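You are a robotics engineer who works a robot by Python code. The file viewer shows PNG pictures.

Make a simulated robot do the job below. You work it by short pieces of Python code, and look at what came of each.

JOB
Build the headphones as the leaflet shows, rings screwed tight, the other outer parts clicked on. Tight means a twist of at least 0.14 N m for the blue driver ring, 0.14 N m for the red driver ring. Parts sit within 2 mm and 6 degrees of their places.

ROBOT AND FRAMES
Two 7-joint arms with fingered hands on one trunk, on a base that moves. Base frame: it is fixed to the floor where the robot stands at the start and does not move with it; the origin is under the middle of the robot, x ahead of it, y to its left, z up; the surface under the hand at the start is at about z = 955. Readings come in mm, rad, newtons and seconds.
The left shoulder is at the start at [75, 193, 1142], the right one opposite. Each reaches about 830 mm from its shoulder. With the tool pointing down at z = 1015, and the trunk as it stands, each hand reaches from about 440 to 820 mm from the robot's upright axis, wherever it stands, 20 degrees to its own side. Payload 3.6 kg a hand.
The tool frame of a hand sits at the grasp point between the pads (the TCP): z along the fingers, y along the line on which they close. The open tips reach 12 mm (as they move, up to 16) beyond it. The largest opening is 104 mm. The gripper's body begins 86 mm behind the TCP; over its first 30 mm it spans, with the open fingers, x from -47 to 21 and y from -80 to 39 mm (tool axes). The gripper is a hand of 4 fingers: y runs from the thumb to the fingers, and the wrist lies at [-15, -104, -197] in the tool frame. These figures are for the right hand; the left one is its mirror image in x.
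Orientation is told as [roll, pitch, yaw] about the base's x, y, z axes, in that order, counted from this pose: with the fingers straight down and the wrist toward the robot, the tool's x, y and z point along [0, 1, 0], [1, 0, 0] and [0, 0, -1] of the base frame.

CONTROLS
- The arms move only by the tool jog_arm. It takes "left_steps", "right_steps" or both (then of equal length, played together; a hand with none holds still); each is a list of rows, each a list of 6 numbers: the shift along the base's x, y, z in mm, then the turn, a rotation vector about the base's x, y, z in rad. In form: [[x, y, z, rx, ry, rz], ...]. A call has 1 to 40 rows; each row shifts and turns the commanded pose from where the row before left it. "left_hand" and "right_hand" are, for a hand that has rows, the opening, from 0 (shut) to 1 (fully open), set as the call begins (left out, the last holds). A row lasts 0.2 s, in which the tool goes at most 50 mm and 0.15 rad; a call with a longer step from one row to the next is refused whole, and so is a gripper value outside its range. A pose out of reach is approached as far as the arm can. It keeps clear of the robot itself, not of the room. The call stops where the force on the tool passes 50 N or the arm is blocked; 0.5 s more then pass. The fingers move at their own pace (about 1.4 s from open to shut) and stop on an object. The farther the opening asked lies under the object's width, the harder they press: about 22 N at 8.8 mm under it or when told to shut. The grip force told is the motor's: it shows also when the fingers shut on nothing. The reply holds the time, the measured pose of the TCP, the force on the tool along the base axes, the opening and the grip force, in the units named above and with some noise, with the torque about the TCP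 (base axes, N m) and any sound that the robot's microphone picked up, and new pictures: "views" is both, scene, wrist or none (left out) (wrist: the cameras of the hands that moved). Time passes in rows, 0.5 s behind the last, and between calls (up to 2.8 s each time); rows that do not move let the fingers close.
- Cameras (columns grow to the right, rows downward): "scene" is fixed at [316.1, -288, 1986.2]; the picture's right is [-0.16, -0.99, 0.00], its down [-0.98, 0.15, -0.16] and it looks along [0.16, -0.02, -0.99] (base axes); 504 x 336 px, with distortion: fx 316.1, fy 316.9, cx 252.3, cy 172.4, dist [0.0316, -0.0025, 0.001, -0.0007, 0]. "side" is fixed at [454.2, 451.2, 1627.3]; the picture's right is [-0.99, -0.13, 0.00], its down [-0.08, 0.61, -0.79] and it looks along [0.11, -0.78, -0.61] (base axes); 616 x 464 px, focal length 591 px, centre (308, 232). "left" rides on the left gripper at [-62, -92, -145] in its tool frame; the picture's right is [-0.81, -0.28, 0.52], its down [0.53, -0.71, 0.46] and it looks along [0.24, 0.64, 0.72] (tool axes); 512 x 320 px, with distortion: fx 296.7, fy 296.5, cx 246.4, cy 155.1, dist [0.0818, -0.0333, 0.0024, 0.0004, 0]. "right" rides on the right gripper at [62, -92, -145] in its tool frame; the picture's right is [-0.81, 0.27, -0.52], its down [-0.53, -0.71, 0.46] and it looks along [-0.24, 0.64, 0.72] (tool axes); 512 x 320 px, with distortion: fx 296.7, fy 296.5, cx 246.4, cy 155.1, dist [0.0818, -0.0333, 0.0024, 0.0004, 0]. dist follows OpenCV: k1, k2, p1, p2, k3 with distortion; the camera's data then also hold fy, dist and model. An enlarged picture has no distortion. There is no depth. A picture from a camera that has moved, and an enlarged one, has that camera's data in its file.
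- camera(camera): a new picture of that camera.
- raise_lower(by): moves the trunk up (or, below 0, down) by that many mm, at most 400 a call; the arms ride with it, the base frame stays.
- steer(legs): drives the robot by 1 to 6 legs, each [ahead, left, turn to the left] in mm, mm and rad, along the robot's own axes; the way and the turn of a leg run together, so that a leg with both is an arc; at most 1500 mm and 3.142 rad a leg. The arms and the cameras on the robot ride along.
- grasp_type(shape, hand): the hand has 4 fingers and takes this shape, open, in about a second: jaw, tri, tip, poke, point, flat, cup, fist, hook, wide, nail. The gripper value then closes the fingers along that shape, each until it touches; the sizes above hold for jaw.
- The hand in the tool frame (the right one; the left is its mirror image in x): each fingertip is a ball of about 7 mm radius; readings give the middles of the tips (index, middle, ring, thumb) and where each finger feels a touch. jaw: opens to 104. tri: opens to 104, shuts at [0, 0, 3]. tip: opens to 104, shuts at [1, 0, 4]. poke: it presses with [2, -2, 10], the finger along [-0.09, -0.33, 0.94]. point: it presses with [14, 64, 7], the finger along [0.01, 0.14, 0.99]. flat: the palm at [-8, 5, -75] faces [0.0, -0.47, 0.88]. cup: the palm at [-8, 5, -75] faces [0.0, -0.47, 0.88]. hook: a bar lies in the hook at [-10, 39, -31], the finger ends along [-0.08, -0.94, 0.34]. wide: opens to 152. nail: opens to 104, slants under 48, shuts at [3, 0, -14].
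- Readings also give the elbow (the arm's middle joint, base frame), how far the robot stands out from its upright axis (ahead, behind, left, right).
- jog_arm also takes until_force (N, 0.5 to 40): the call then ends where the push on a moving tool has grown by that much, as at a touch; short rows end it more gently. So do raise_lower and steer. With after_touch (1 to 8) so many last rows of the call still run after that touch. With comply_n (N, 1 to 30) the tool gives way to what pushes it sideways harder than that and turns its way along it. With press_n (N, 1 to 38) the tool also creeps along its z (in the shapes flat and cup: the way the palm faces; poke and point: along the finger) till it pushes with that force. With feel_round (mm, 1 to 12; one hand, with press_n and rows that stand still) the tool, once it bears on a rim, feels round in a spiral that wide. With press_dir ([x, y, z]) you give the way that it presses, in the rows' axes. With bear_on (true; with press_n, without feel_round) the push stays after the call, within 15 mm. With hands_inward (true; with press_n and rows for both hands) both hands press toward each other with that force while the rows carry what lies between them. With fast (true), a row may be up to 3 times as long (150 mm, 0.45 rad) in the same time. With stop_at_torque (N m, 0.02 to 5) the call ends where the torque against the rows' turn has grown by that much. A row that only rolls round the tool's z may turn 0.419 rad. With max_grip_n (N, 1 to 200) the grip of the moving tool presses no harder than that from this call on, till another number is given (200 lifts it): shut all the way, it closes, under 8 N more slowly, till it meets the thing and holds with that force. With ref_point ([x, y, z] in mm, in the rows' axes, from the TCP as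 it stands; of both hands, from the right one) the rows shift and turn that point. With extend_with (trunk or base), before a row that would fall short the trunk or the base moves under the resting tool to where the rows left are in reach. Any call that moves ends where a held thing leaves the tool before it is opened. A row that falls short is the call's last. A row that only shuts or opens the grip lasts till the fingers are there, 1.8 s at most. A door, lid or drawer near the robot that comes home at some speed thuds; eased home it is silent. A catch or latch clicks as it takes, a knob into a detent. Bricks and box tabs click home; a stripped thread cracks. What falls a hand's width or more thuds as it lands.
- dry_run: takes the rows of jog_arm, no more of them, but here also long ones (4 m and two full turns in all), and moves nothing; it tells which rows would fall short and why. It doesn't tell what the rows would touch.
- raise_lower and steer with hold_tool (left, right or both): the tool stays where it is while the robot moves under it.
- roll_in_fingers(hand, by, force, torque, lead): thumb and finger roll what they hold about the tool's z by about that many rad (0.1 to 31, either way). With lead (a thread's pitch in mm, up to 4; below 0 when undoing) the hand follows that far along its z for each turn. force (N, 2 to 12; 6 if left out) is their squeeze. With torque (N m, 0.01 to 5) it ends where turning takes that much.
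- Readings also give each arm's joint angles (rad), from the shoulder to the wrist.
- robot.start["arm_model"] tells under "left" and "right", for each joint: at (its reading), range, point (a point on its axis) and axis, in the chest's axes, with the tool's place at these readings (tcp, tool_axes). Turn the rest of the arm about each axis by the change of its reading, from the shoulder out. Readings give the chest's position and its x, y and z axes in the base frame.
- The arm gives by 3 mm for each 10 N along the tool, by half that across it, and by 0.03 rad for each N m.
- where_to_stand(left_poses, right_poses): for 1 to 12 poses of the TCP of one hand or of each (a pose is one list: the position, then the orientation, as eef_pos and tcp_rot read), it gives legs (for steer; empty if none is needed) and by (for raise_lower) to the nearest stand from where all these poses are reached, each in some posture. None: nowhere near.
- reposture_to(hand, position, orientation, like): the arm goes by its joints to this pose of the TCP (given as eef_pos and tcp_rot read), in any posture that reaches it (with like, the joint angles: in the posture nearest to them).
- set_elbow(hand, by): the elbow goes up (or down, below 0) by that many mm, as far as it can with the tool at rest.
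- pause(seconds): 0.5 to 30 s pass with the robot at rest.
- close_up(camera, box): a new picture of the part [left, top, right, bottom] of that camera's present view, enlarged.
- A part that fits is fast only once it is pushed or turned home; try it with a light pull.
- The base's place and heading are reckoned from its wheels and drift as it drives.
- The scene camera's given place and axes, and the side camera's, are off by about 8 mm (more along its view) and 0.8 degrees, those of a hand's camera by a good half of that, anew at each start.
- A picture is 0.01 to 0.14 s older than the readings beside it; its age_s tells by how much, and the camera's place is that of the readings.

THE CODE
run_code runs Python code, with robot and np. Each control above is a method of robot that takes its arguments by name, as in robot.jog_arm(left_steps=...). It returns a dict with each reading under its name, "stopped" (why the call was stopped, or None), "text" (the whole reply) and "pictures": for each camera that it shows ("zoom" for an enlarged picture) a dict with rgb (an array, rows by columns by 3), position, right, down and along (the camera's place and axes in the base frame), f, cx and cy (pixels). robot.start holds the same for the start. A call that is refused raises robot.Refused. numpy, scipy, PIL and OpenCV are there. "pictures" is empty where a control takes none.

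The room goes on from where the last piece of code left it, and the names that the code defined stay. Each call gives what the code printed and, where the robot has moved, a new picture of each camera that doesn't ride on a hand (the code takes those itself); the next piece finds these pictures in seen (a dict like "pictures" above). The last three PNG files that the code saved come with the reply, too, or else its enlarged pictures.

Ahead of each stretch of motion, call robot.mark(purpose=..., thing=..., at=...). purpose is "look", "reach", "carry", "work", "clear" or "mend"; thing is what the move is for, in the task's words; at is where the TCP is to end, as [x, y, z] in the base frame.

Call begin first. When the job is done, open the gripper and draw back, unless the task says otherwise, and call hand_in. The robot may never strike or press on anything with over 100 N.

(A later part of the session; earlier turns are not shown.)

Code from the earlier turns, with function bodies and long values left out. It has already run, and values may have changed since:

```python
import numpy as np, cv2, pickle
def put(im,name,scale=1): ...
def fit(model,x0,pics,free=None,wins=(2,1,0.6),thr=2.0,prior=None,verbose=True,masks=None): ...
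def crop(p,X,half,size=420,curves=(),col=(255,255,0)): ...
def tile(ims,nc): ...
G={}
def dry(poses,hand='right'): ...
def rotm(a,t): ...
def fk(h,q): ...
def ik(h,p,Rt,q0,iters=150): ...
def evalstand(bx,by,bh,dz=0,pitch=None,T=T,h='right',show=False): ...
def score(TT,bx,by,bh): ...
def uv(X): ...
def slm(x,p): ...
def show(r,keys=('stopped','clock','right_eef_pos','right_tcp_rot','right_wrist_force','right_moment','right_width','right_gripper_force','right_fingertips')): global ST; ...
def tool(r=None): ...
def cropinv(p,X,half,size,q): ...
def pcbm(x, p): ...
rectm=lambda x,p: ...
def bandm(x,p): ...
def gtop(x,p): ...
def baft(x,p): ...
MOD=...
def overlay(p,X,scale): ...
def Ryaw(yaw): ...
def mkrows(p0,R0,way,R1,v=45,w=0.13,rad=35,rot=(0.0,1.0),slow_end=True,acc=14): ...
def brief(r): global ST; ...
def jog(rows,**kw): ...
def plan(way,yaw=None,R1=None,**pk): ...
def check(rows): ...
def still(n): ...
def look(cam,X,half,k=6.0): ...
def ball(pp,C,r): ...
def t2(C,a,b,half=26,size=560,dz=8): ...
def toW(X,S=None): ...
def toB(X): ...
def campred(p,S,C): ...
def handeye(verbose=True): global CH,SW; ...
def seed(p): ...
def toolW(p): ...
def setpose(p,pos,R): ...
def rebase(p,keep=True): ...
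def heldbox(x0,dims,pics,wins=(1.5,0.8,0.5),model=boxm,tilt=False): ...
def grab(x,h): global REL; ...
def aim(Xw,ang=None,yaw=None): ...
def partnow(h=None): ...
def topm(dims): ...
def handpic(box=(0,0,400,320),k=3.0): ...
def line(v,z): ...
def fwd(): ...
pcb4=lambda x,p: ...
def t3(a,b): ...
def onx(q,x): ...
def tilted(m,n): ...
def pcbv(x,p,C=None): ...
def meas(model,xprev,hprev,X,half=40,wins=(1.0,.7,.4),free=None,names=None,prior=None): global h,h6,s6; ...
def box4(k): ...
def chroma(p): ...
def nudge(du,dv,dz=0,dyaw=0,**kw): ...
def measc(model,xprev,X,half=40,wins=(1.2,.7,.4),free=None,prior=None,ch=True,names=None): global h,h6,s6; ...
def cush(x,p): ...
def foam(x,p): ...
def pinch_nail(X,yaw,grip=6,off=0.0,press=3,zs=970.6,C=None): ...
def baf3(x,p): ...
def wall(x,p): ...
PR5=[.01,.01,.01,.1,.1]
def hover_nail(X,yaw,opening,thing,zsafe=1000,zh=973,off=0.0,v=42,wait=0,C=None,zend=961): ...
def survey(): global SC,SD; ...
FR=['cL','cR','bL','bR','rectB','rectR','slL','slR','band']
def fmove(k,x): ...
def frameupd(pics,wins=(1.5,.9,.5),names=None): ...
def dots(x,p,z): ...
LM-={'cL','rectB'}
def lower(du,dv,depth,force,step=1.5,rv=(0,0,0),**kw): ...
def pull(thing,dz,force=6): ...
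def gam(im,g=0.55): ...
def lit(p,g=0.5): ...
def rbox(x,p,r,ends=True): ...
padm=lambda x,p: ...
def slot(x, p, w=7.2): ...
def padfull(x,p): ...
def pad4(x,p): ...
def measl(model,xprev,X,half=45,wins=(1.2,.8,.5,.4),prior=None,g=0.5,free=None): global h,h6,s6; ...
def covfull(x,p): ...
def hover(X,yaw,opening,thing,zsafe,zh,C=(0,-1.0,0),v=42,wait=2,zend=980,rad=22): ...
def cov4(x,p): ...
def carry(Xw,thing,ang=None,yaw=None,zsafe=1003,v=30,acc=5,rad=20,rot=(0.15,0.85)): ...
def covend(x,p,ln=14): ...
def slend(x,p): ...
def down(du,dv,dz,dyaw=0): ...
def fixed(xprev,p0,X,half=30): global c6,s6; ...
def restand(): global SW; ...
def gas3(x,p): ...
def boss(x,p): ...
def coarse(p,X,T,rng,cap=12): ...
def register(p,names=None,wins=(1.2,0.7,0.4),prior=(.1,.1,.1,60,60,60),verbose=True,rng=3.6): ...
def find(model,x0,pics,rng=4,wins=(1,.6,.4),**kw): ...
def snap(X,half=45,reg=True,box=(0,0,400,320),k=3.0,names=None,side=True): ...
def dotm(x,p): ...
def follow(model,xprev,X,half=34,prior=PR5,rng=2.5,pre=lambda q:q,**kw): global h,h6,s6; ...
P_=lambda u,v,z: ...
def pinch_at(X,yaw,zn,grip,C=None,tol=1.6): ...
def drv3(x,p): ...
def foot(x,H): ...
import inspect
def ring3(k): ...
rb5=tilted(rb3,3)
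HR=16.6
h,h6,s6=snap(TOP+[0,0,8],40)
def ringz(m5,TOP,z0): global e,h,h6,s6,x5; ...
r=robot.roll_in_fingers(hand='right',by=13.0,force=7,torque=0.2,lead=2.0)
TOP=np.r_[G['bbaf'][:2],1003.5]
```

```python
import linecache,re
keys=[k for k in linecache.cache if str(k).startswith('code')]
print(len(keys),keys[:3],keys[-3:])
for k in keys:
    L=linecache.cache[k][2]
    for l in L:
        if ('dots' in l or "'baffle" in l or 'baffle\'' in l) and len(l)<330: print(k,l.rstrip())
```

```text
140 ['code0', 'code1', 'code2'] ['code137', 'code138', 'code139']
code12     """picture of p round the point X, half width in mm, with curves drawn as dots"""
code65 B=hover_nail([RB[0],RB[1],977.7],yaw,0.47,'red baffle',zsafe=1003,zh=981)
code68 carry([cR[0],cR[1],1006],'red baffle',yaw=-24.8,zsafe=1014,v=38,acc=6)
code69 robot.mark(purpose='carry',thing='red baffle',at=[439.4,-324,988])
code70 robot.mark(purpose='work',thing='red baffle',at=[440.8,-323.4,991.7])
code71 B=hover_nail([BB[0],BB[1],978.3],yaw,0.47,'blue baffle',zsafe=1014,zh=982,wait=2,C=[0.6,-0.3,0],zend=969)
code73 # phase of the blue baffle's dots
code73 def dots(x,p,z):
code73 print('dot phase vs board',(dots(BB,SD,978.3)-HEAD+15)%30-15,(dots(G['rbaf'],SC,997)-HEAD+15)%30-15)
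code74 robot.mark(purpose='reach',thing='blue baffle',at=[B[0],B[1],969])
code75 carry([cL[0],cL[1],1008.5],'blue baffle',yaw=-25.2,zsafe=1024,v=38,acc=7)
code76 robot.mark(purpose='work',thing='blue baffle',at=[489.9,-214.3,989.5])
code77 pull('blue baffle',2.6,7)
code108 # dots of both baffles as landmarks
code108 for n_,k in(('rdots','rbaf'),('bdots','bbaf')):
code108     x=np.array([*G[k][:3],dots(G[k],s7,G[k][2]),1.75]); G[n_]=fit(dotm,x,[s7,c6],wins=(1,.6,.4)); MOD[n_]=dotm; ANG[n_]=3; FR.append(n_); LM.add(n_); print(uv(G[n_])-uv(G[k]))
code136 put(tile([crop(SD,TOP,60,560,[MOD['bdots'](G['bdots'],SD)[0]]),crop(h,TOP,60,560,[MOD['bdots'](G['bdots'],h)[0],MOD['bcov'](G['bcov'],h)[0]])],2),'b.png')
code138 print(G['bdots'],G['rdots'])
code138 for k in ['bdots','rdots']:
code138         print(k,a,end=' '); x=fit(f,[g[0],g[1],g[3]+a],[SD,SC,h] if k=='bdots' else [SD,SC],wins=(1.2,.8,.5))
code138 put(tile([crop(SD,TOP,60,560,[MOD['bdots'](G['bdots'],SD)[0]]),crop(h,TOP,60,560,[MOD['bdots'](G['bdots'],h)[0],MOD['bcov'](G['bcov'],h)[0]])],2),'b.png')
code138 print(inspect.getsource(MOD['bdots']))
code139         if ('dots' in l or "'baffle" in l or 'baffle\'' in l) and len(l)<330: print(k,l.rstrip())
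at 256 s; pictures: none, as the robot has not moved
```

```python
print(robot.camera(camera='right').keys())
g=np.array(G['bdots']); g[3]=3.37; G['bdots']=g
p=tool()[0]; robot.mark(purpose='work',thing='blue driver ring',at=p.tolist())
jog(still(1),right_hand=0.0,max_grip_n=11)
r=jog([[0,0,0,0,0,-0.025]]*14,stop_at_torque=0.16)
M=[r['right_moment']]
for i in range(3):
    r=robot.pause(seconds=0.5); M.append(r['right_moment']); ST=r
print(np.array(M),np.mean(M,0)); brief(r)
def dotang(k,pics):
    g=np.array(G[k]); f=lambda x,p:MOD[k](np.r_[x[0],x[1],g[2],x[2],g[4]],p); out=[]
    for a in (-4,-2,0,2): out.append(fit(f,[g[0],g[1],g[3]+a],pics,wins=(1.2,.8,.5)))
s7=look('side',TOP,50); dotang('bdots',[s7])
put(tile([crop(s7,TOP,50,560,[MOD['bdots'](G['bdots'],s7)[0]])],1),'b.png')
```

```text
dict_keys(['stopped', 'text', 'taken', 'pictures'])
t 257.2 stop: None | pos [493.3, -214.6, 1010.0] rot [0.06, 0.17, 0.11] F [1.2, -0.4, 0.2] M [-0.04, 0.01, 0.0] w 46.4 grip 10.7 tips [[0.7, 29.3, 4.2], [-0.4, -34.1, 2.9]]
   > right_mean force: [0.14, -0.28, 0.19]
   > right_touch: [[0.6, 24.2, 3.8], -, -, [1.2, -28.6, 3.3]]
   > right joints allow a turn about the tool's z of: [2.618, -2.094]
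t 259.0 stop: stopped in row 5 (right hand): the torque grew by the amount asked; the commanded pose is now the measured one | pos [493.2, -214.6, 1009.9] rot [0.23, -0.17, -5.67] F [0.7, 0.2, 0.7] M [0.01, -0.04, 0.18] w 45.4 grip 10.9 tips [[0.7, 29.3, 4.2], [-2.1, -33.7, 2.2]]
   > right_touch: [[0.2, 25.3, 3.9], -, -, [-1.6, -29.0, 2.8]]
   > right joints allow a turn about the tool's z of: [2.618, -2.269]
   > stopped in row 5 (right hand): the torque grew by the amount asked; the commanded pose is now the measured one
[[ 0.01 -0.04  0.18]
 [-0.01 -0.02  0.19]
 [ 0.01 -0.04  0.17]
 [-0.04  0.02  0.16]] [-0.0075 -0.02    0.175 ]
t 260.5 stop: None | pos [493.2, -214.8, 1010.0] rot [0.23, -0.06, -5.67] F [0.8, -0.5, -0.1] M [-0.04, 0.02, 0.16] w 45.4 grip 11.0 tips [[0.7, 29.3, 4.2], [-1.5, -33.4, 3.3]]
   > right_mean force: [0.87, -1.03, -0.19]
   > right_touch: [[-0.2, 25.1, 4.4], -, -, [-1.5, -28.3, 3.1]]
fit [492.42, -212.59, 1.1] n 67 inl 65 med 0.05
fit [492.44, -212.58, 1.13] n 63 inl 59 med 0.05
fit [492.54, -212.57, 1.34] n 57 inl 55 med 0.05
fit [491.57, -211.58, 4.94] n 24 inl 22 med 0.07
at 261 s; pictures: scene, side, b.png
```

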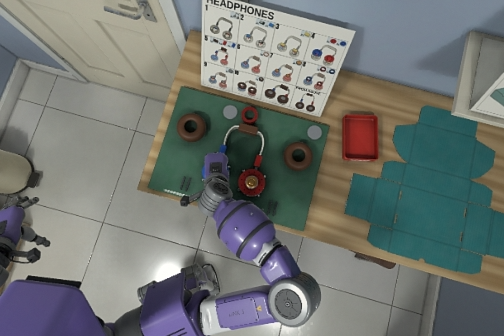

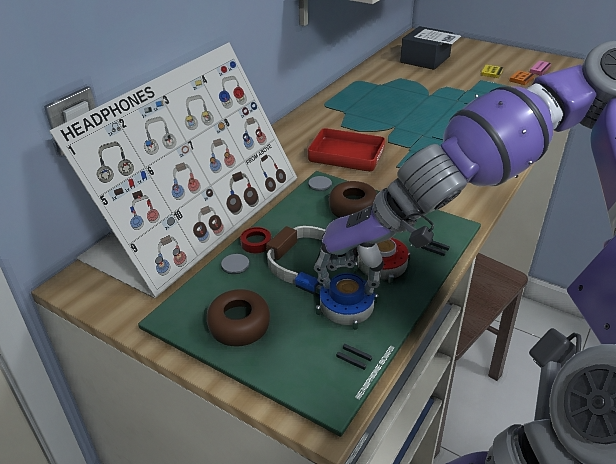

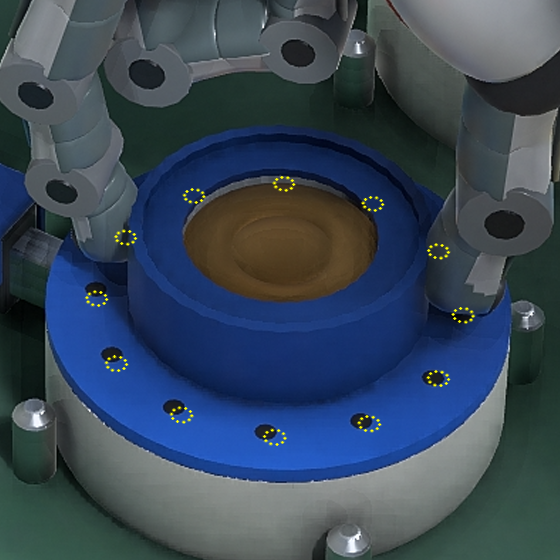

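```python
p=tool()[0]
robot.mark(purpose='clear',thing='blue driver ring',at=[p[0],p[1],1034])
jog(still(1),right_hand=0.64)
XR=np.array(G['rring'][:3]); yawR=39
B=hover(XR,yawR,0.64,'red driver ring',1036,1002,C=(0.3,-1.2,0),wait=0,zend=981)
rr3=ring3('rring'); rr5=tilted(rr3,3)
survey(); frameupd([SC,SD],names=[k for k in FR if k in LM and k!='bdots']); dotang('bdots',[SD,SC])
h,h6,s6=snap(XR,45)
xr=find(rr3,XR,[h6],rng=2.5,prior=[.01,.01,3]); print(xr,xr-XR)
t=np.array(ST['right_fingertips']); C=(t[0]+t[3])/2*[1,1,0]; tp,tR=toolW(h); print('tool',tp,'off',(xr[:3]-(tp+tR@C)).round(2))
put(tile([crop(h6,XR,45,560,[rr3(xr,h6)[0]]),crop(s6,XR,45,560,[rr3(xr,s6)[0]])],2),'a.png')
put(tile([crop(SD,TOP,60,560,[MOD['bdots'](G['bdots'],SD)[0]]),crop(SC,TOP,60,560,[MOD['bdots'](G['bdots'],SC)[0]])],2),'b.png')
```

```text
t 262.0 stop: None | pos [492.8, -214.6, 1010.1] rot [0.11, -0.11, -6.07] F [1.1, -0.1, -0.3] M [0.01, -0.03, 0.01] w 69.5 grip 0.1 tips [[-0.3, 40.7, 4.3], [0.4, -42.6, 2.5]]
   > right_mean force: [0.47, -0.24, -0.02]
   > right joints allow a turn about the tool's z of: [2.618, -2.269]
14 rows: every row is in reach
t 265.2 stop: None | pos [666.4, -350.8, 1002.2] rot [-0.06, 0.0, 39.19] F [0.1, 1.0, -0.4] M [0.0, 0.0, 0.02] w 69.1 grip 0.1 tips [[-0.3, 40.7, 4.3], [0.5, -41.3, 3.0]]
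   > right joints allow a turn about the tool's z of: [2.618, 0.0]
fit [-0.35, -0.85, -0.73] n 673 inl 612 med 0.07
cups at [-59.66   0.59] [59.42 -1.24] angle -25.41
fit [492.3, -212.64, 0.89] n 184 inl 180 med 0.06
fit [492.31, -212.64, 0.89] n 182 inl 178 med 0.06
fit [492.32, -212.63, 0.9] n 184 inl 181 med 0.06
fit [492.36, -212.61, 1.13] n 83 inl 73 med 0.08
reg shift [-0.2 -1.4] inl 155 of 166 med 0.044; tool seen - read [ 0.   -1.07 -0.65]
fit [663.58, -348.82, 987.27] n 68 inl 68 med 0.09
[ 663.5753911  -348.82132428  987.27285749] [-0.74888591 -0.13619768  1.4960953 ]
tool [ 666.41435093 -349.02165216 1003.98443499] off [ -2.54   0.31 -16.71]
at 265 s; pictures: scene, side, a.png, b.png
```

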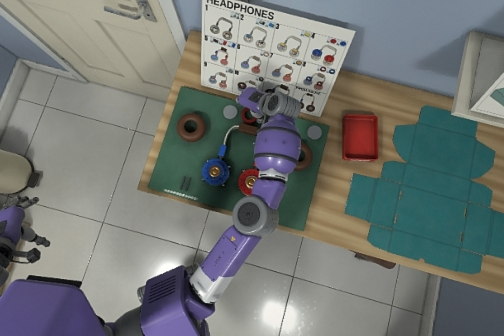

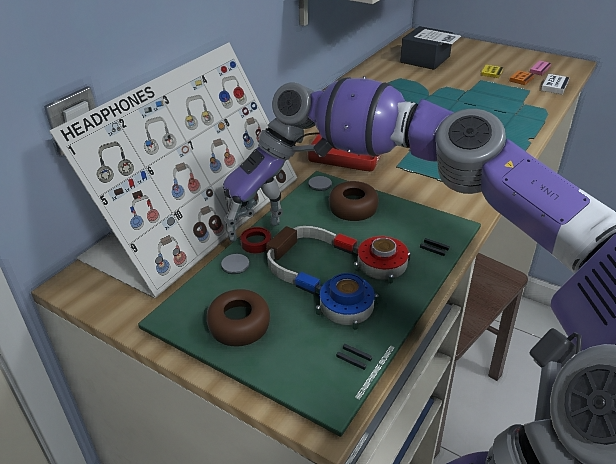

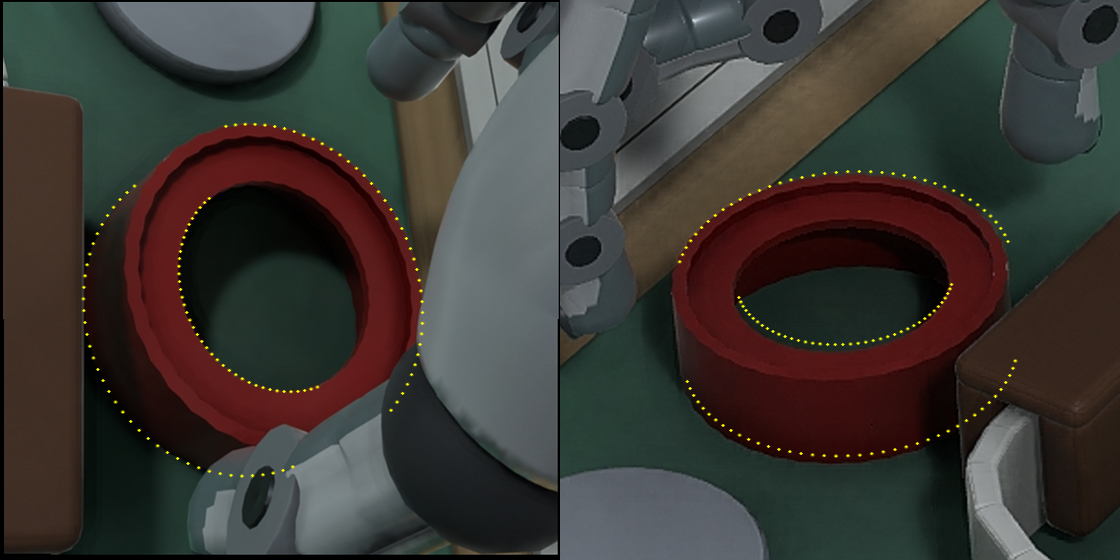

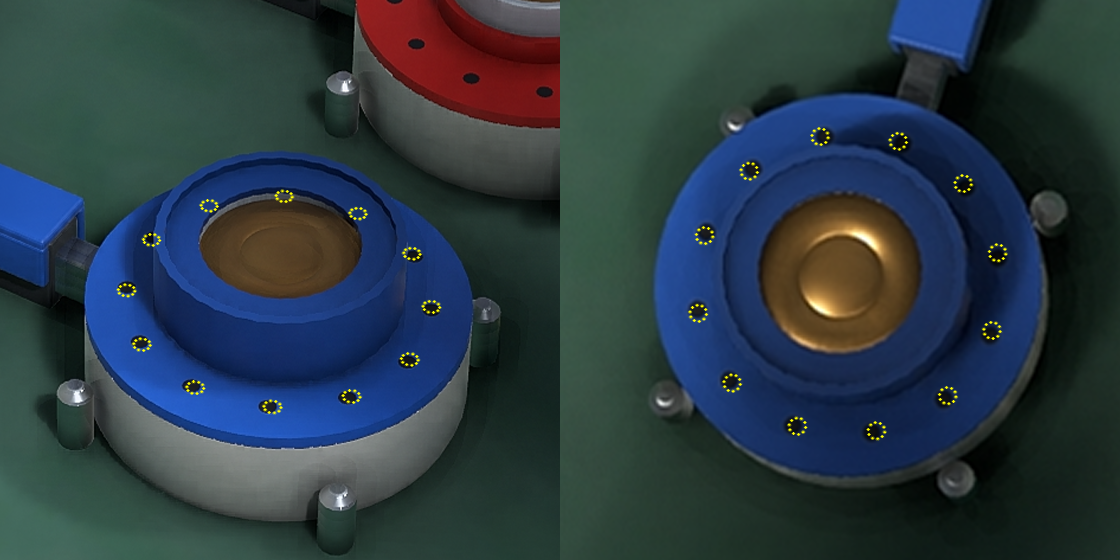

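```python
g=np.array(G['bdots']); g[:2]=[492.31,-212.64]; g[3]=0.89; G['bdots']=g
LM.discard('rring')
ok=pinch_at(xr,yawR,xr[2]-2.9+6.8,9)
h,h6,s6=snap(XR,45)
x5=find(rr5,[*xr[:3],0,0],[h6],rng=2.5,prior=[.01,.01,3,.3,.3]); print(x5); grab(x5[:3],h)
put(tile([crop(h6,XR,45,560,[rr5(x5,h6)[0]]),crop(s6,XR,45,560,[rr5(x5,s6)[0]])],2),'b.png')
if ok and 44<ST['right_width']<51:
    TOP=np.r_[G['rbaf'][:2],1003.65]
    carry(TOP+[0,0,HR+6.5],'red driver ring',yaw=0,zsafe=1038,v=32)
    h,h6,s6=snap(TOP+[0,0,12],40)
    x5=find(rr5,[*partnow(h)[:3],0,0],[h6,s6],rng=3,prior=PR5); e=uv(foot(x5,HR))-uv(TOP); print(x5.round(2),e); grab(x5[:3],h)
    put(tile([crop(h6,TOP+[0,0,12],40,560,[rr5(x5,h6)[0]]),crop(s6,TOP+[0,0,12],40,560,[rr5(x5,s6)[0]])],2),'a.png')
```

```text
correction [-2.54  0.31] gap 19.6
t 266.8 stop: None | pos [661.5, -350.0, 981.8] rot [-0.11, 0.11, 39.08] F [-0.8, 0.1, -0.4] M [-0.01, -0.02, -0.01] w 69.1 grip 0.2 tips [[-0.3, 40.7, 4.3], [0.5, -41.3, 3.0]]
   > right joints allow a turn about the tool's z of: [2.618, -0.175]
t 268.5 stop: None | pos [661.5, -350.0, 981.9] rot [-0.11, 0.11, 39.08] F [-0.3, 0.5, 1.1] M [0.02, -0.01, -0.01] w 48.0 grip 8.7 tips [[0.5, 31.0, 3.7], [0.7, -31.3, 2.6]]
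   > right_mean force: [-0.04, 0.15, 0.02]
   > right_touch: [[-0.1, 26.6, 4.0], -, -, [0.2, -27.6, 2.1]]
   > right joints allow a turn about the tool's z of: [2.618, -0.175]
reg shift [-1.2 -1.4] inl 114 of 120 med 0.052; tool seen - read [ 0.43 -1.63  0.52]
fit [662.73, -349.5, 986.65, 0.51, 0.66] n 55 inl 54 med 0.06
[ 662.73411177 -349.49697154  986.65317282    0.50767749    0.65699809]
in tool [-1.02  0.16 -1.68] 0
15 rows: every row is in reach
t 272.0 stop: None | pos [440.4, -323.2, 1024.2] rot [0.23, 0.17, 0.11] F [-0.1, -0.9, 0.4] M [0.01, -0.03, -0.01] w 47.5 grip 9.1 tips [[0.5, 31.0, 3.7], [0.7, -31.3, 2.6]]
   > right_touch: [[-0.6, 27.2, 3.6], -, -, [0.5, -27.8, 2.5]]
   > right joints allow a turn about the tool's z of: [1.047, -1.92]
reg shift [ 0.  -0.4] inl 313 of 326 med 0.056; tool seen - read [ 0.5  -0.34 -1.29]
fit [441.7, -321.64, 1028.18, -0.18, -0.76] n 150 inl 142 med 0.06
[ 441.7  -321.64 1028.18   -0.18   -0.76] [1.18 0.8  7.93]
in tool [-0.52 -0.52 -2.89] 0
at 272 s; pictures: scene, side, b.png, a.png
```

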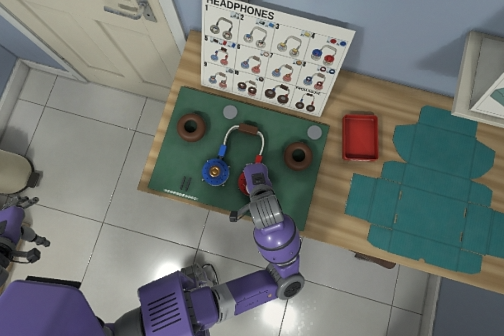

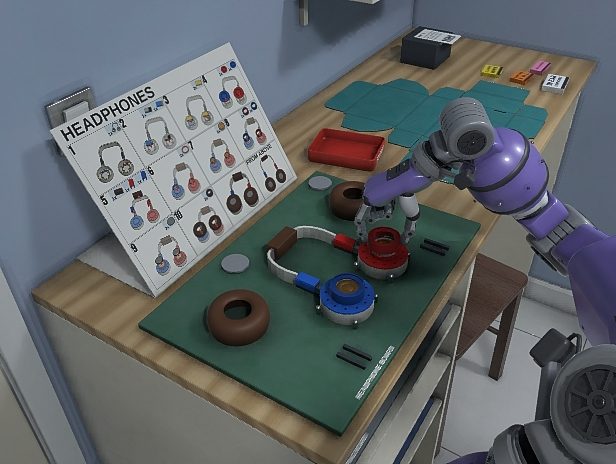

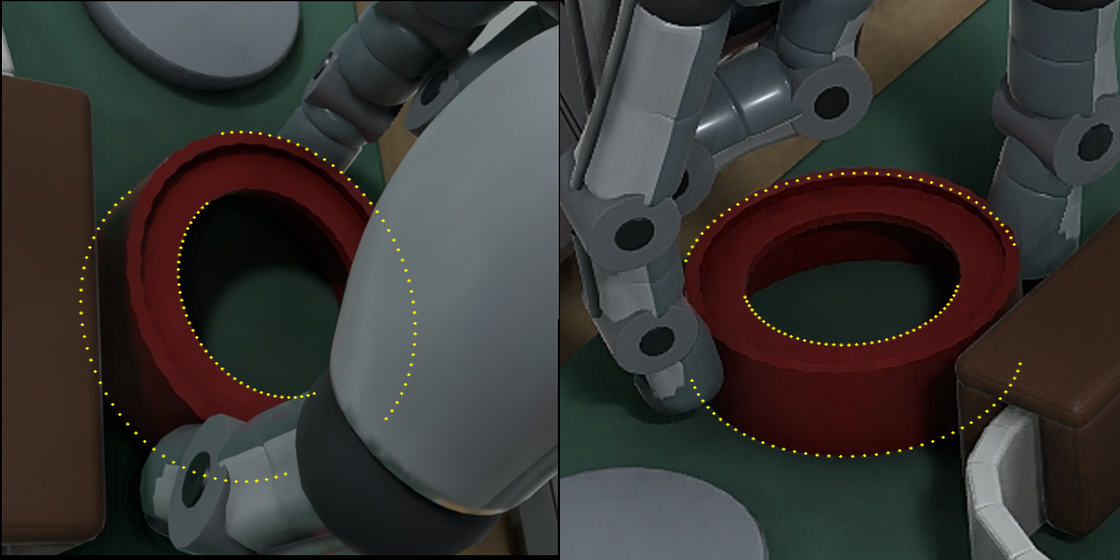

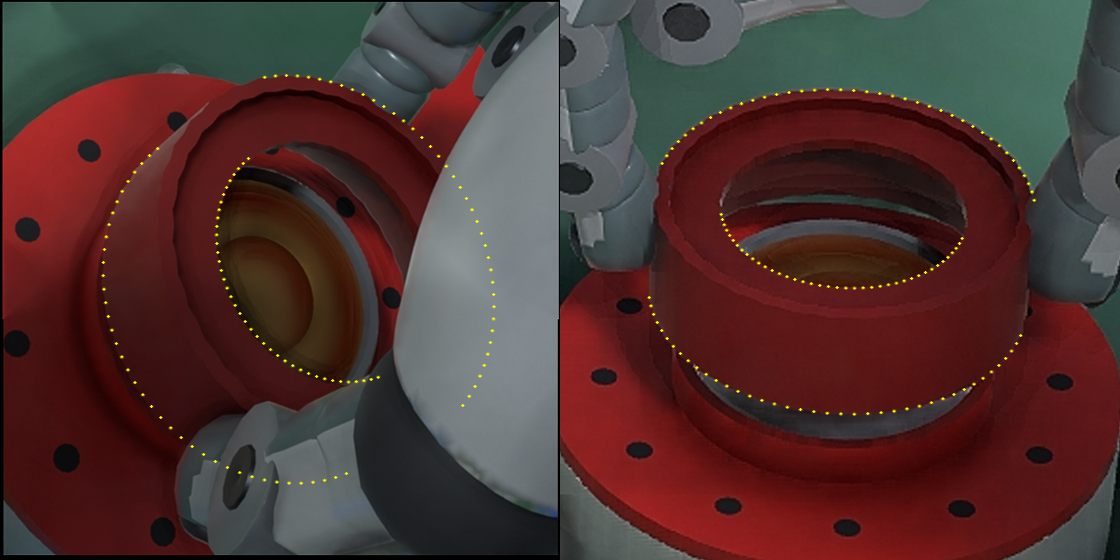

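```python
print(ST['right_elbow'],ST['right_joint angles'])
x5=find(rb5,x5+[0,0,.7,0,0],[h6,s6],rng=1.5,prior=PR5); e=uv(foot(x5,HR))-uv(TOP); print(x5.round(2),e)
down(-e[0]*.85,-e[1]*.85,-(e[2]-2.2))
x5=follow(rb5,x5,TOP+[0,0,10],40); e=uv(foot(x5,HR))-uv(TOP); print(x5.round(2),e)
if np.hypot(*e[:2])<0.7:
    lower(-e[0]*.5,-e[1]*.5,e[2]+6.5,3,step=1.3)
    x5=follow(rb5,x5,TOP+[0,0,8],40); e=uv(foot(x5,HR))-uv(TOP); print(x5.round(2),e)
put(tile([crop(h6,TOP+[0,0,10],40,560,[rb5(x5,h6)[0]]),crop(s6,TOP+[0,0,10],40,560,[rb5(x5,s6)[0]])],2),'a.png')
```

```text
[139.9, -370.5, 1007.3] [0.122, 1.025, 1.189, 2.135, 1.244, -1.789, 0.215]
fit [441.64, -321.84, 1028.75, -0.61, 0.56] n 168 inl 167 med 0.08
[ 441.64 -321.84 1028.75   -0.61    0.56] [1.   0.71 8.5 ]
t 272.9 stop: None | pos [441.2, -322.0, 1017.1] rot [0.23, 0.17, 0.11] F [-0.5, 0.1, -0.4] M [0.02, 0.0, 0.01] w 47.4 grip 9.0 tips [[0.5, 31.0, 3.7], [1.2, -31.0, 3.1]]
   > right_touch: [[0.6, 26.7, 4.6], -, -, [-0.3, -27.4, 2.0]]
   > right joints allow a turn about the tool's z of: [1.047, -1.92]
reg shift [-0.4 -0.6] inl 290 of 312 med 0.075; tool seen - read [ 0.02 -0.52  0.09]
moved [-1.04 -0.14 -5.68]
fit [442.1, -320.47, 1022.86, -1.01, 0.69] n 172 inl 171 med 0.04
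[ 442.1  -320.47 1022.86   -1.01    0.69] [-0.47  0.43  2.62]
t 274.9 stop: stopped in row 7 (right hand): the force on the tool changed by as much as was asked; the commanded pose now lies on the row's line, as far along as the tool got | pos [440.3, -324.2, 1014.4] rot [0.11, -0.06, 0.0] F [-0.2, -0.8, 1.4] M [0.02, -0.02, -0.01] w 47.4 grip 8.8 tips [[0.5, 31.0, 3.7], [-0.3, -32.7, 3.3]]
   > right_touch: [[-0.4, 26.8, 3.7], -, -, [0.5, -26.4, 2.2]]
   > right joints allow a turn about the tool's z of: [1.047, -1.92]
   > stopped in row 7 (right hand): the force on the tool changed by as much as was asked; the commanded pose now lies on the row's line, as far along as the tool got
reg shift [1.4 1. ] inl 289 of 303 med 0.045; tool seen - read [ 0.51  1.91 -0.69]
moved [-0.05 -0.47 -3.47]
fit [441.79, -320.39, 1020.28, -0.09, -0.0] n 130 inl 122 med 0.04
[ 441.79 -320.39 1020.28   -0.09   -0.  ] [-0.21  0.39  0.03]
at 275 s; pictures: scene, side, a.png
```

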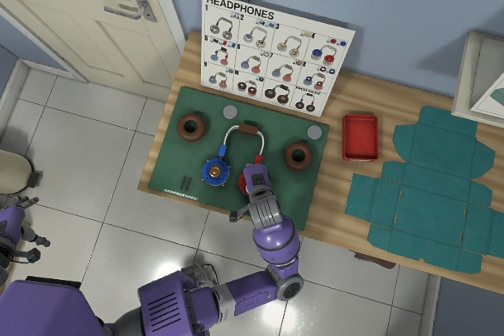

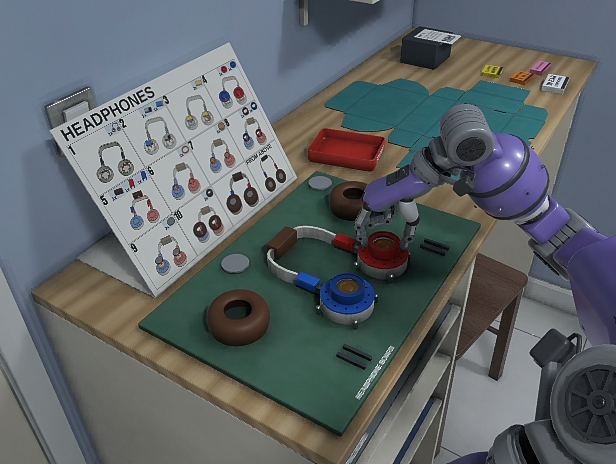

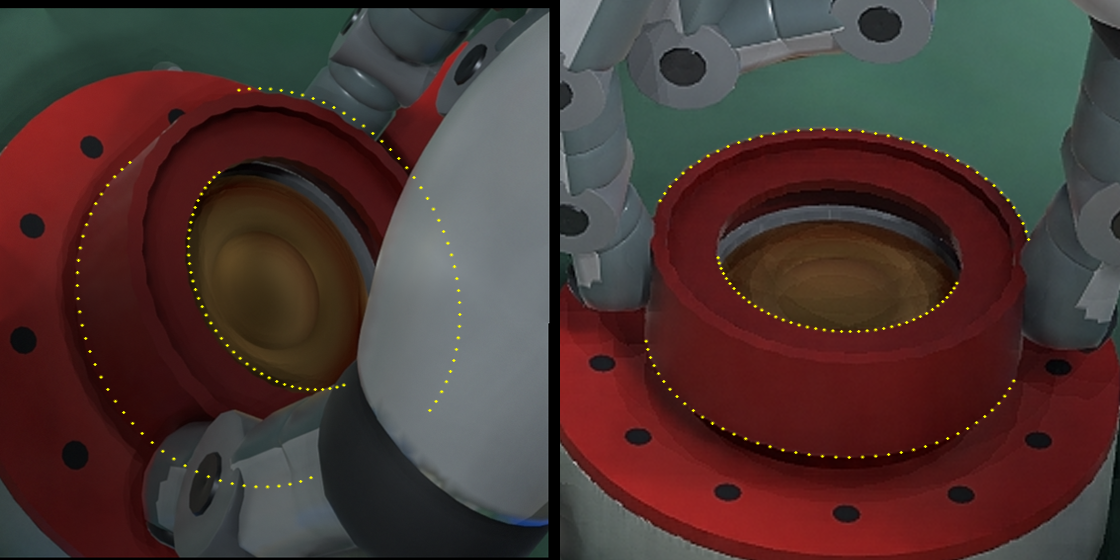

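```python
LM.discard('rbaf')
survey(); frameupd([SC,SD]); TOP=np.r_[G['rbaf'][:2],1003.65]
zr=ringz(rb5,TOP,1019.5)
```

```text
fit [0.17, -0.6, 0.25] n 658 inl 621 med 0.08
cups at [-59.19   0.73] [59.9  -0.57] angle -25.16
reg shift [1.2 0.8] inl 243 of 256 med 0.053; tool seen - read [ 0.81  1.28 -0.58]
fit [1019.7] n 105 inl 104 med 0.05
fit [441.79, -321.07, 1019.74, 0.01, -0.1] n 164 inl 164 med 0.04
top by side only [1019.7] both [ 441.79 -321.07 1019.74    0.01   -0.1 ] [-0.05  0.04 -0.51]
at 275 s; pictures: a.png
```

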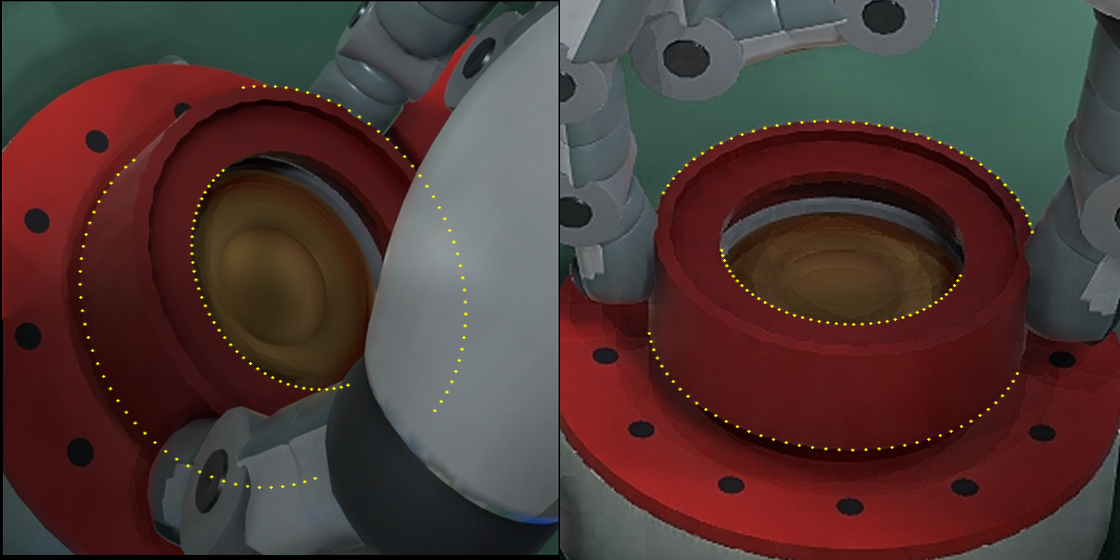

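```python
p=tool()[0]; print(G['rdots'])
robot.mark(purpose='work',thing='red driver ring',at=[p[0],p[1],p[2]-4.3])
r=robot.roll_in_fingers(hand='right',by=14.0,force=7,torque=0.2,lead=2.0); show(r)
survey(); frameupd([SC,SD],names=[k for k in FR if k in LM and k!='rdots']); TOP=np.r_[G['rbaf'][:2],1003.65]
print(G['rdots']); dotang('rdots',[SD,SC])
put(tile([crop(SD,TOP,50,560,[MOD['rdots'](G['rdots'],SD)[0]]),crop(SC,TOP,50,560,[MOD['rdots'](G['rdots'],SC)[0]])],2),'b.png')
zr=ringz(rb5,TOP,1015.6)
```

```text
[ 441.76122986 -321.09274557  997.33711395    6.17282228    1.7766461 ]
clock: 322.2
left_eef_pos: [407.3, 239.5, 1142.5]
left_tcp_rot: [0.0, 0.001, 0.238]
left_wrist_force: [0.7, 1.1, 0.6]
left_mean force: [-0.13, -0.01, 0.11]
left_moment: [0.0, -0.03, -0.02]
left_width: 103.6
left_gripper_force: 0.0
left_shape: jaw
left_fingertips: [[-6.5, 58.3, 2.3], [11.5, 58.7, 3.6], [28.2, 60.5, -0.7], [0.1, -59.4, 2.7]]
left_joint angles: [2.553, 0.623, -1.333, 2.122, 1.504, -1.758, 1.475]
left_elbow: [222.6, 498.3, 1263.5]
right_eef_pos: [440.6, -321.6, 1006.7]
right_tcp_rot: [0.009, -0.008, -0.252]
right_wrist_force: [-0.3, -0.4, 0.4]
right_mean force: [0.0, 0.04, 0.12]
right_moment: [-0.05, 0.01, -0.03]
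right_width: 59.7
right_gripper_force: 0.1
right_shape: tip
right_fingertips: [[0.0, 37.2, 4.3], [-9.2, -4.5, -47.0], [-25.1, -7.1, -54.6], [0.5, -38.1, 3.5]]
right_joint angles: [0.105, 0.993, 1.129, 2.232, 1.07, -1.803, 0.471]
right_elbow: [135.4, -369.6, 1000.7]
trunk travel left (down, up): [-373.0, 163.0]
robot x, y, heading: [1.0, 82.2, 0.242]
stands out: [509.0, 267.0, 418.0, 555.0]
chest position: [57.1, 95.4, 1149.9]
chest axes: [[0.8397, 0.2045, -0.5031], [-0.2366, 0.9716, 0.0], [0.4888, 0.119, 0.8643]]
fingers rolled: 10.664
strokes: 18
stopped: the twist at the wrist rose to the torque asked for
fit [0.27, 0.39, -0.8] n 564 inl 544 med 0.09
cups at [-59.64   1.64] [59.41 -1.33] angle -25.96
[ 441.26879763 -320.33720913  997.33711395    5.36857803    1.7766461 ]
fit [441.55, -320.49, 0.72] n 61 inl 37 med 0.26
fit [441.64, -320.17, 4.5] n 55 inl 37 med 0.16
fit [441.3, -320.18, 4.95] n 51 inl 35 med 0.21
fit [440.99, -319.91, 6.99] n 48 inl 36 med 0.19
reg shift [-0.6  0.6] inl 178 of 189 med 0.056; tool seen - read [ 1.32 -0.62  0.1 ]
fit [1015.7] n 109 inl 107 med 0.05
fit [441.32, -320.78, 1015.39, 0.07, -0.07] n 159 inl 158 med 0.04
top by side only [1015.7] both [ 441.32 -320.78 1015.39    0.07   -0.07] [ 0.35  0.27 -4.86]
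at 322 s; pictures: scene, side, b.png, a.png
```

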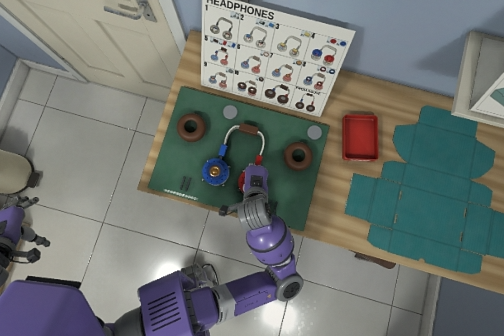

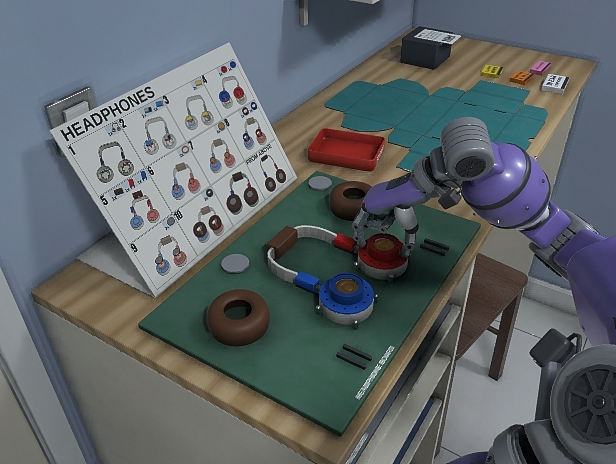

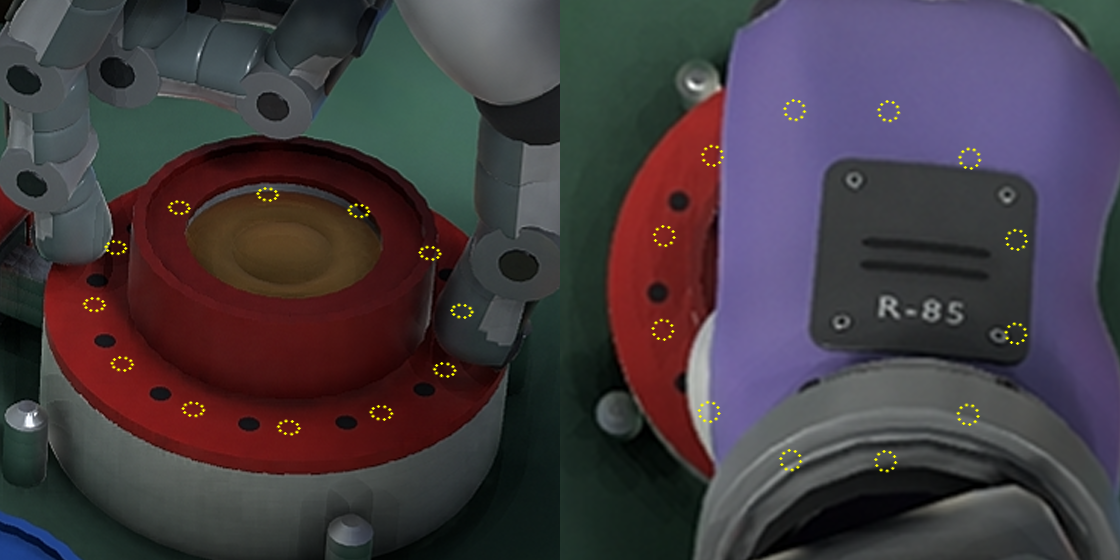

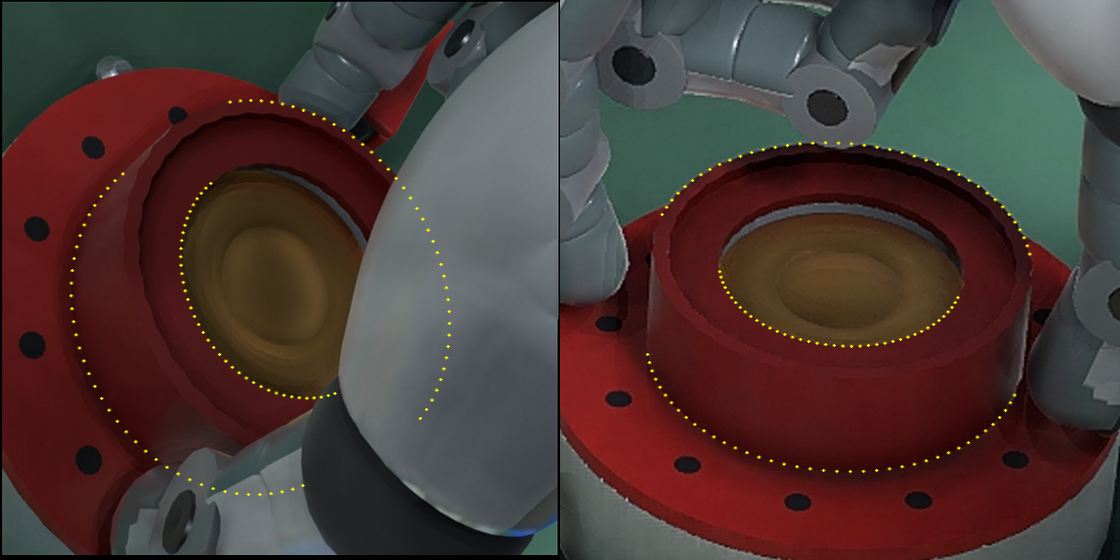

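```python
def dotscan(k,pics):
    g=np.array(G[k]); f=lambda x,p:MOD[k](np.r_[x[0],x[1],g[2],x[2],g[4]],p)
    for a in (-15,-13,-11,-9): x=fit(f,[g[0],g[1],g[3]+a],pics,wins=(1.2,.8,.5))
dotscan('rdots',[s6,SD,SC]); print('frame',G['band'][3]+90,'nominal phase',G['band'][3]+120)
```

```text
fit [441.24, -320.33, -6.68] n 178 inl 156 med 0.06
fit [441.3, -320.34, -6.61] n 198 inl 181 med 0.04
fit [441.32, -320.34, -6.56] n 195 inl 176 med 0.04
fit [441.39, -320.39, -6.4] n 165 inl 137 med 0.06
frame -25.96045611863694 nominal phase 4.039543881363059
at 322 s; pictures: none, as the robot has not moved
```

```python
g=np.array(G['rdots']); g[3]=-6.6; G['rdots']=g
p=tool()[0]; rows=[[0,0,0,0,0,-0.023]]*16; assert check(np.array(rows))
robot.mark(purpose='work',thing='red driver ring',at=p.tolist())
jog(still(1),right_hand=0.0,max_grip_n=11)
r=jog(rows,stop_at_torque=0.24); print(r['text'][-400:])
s7=look('side',TOP,50); dotscan2=lambda k,pics,As:[fit(lambda x,p:MOD[k](np.r_[x[0],x[1],G[k][2],x[2],G[k][4]],p),[G[k][0],G[k][1],G[k][3]+a],pics,wins=(1.2,.8,.5)) for a in As]
dotscan2('rdots',[s7],(0,-3,-6,-9,-12,-15,-18,-21))
put(tile([crop(s7,TOP,50,560,[MOD['rdots'](G['rdots'],s7)[0]])],1),'b.png')
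```

```text
16 rows: every row is in reach
t 323.5 stop: None | pos [440.6, -321.5, 1006.7] rot [0.57, -0.46, -14.44] F [0.3, -0.9, -0.9] M [0.02, 0.03, 0.01] w 48.0 grip 11.1 tips [[0.7, 28.2, 4.2], [-0.6, -34.3, 3.9]]
   > right_mean force: [0.12, 0.0, 0.29]
   > right_touch: [[-0.3, 24.5, 4.4], -, -, [-0.3, -28.4, 4.0]]
   > right joints allow a turn about the tool's z of: [0.873, -3.491]
t 326.1 stop: stopped in row 7 (right hand): the torque grew by the amount asked; the commanded pose is now the measured one | pos [441.1, -321.3, 1006.8] rot [0.63, -0.34, -22.17] F [-0.9, 0.3, -0.5] M [0.02, 0.02, 0.22] w 47.3 grip 10.5 tips [[0.7, 28.2, 4.2], [-0.8, -34.0, 2.9]]
   > right_touch: [[-0.2, 25.0, 3.8], -, -, [-2.7, -29.4, 2.9]]
   > right joints allow a turn about the tool's z of: [0.698, -3.665]
   > stopped in row 7 (right hand): the torque grew by the amount asked; the commanded pose is now the measured one
bout the tool's z of: [0.698, -3.665]
trunk travel left (down, up): [-374.0, 163.0]
robot x, y, heading: [1.0, 82.2, 0.242]
stands out: [509.0, 267.0, 418.0, 555.0]
chest position: [57.0, 95.4, 1150.3]
chest axes: [[0.84, 0.2045, -0.5026], [-0.2366, 0.9716, 0.0], [0.4884, 0.1189, 0.8645]]
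stopped in row 7 (right hand): the torque grew by the amount asked; the commanded pose is now the measured one
fit [441.29, -320.36, -9.42] n 69 inl 65 med 0.03
fit [441.26, -320.36, -9.45] n 71 inl 68 med 0.03
fit [441.21, -320.32, -9.55] n 75 inl 68 med 0.05
fit [441.73, -320.48, -15.21] n 36 inl 29 med 0.14
fit [441.34, -320.85, -18.15] n 20 inl 18 med 0.13
fit [439.94, -319.88, -19.3] n 22 inl 18 med 0.1
fit [440.98, -320.19, -24.99] n 33 inl 27 med 0.13
fit [441.58, -320.24, -28.51] n 24 inl 19 med 0.12
at 326 s; pictures: scene, side, b.png
```

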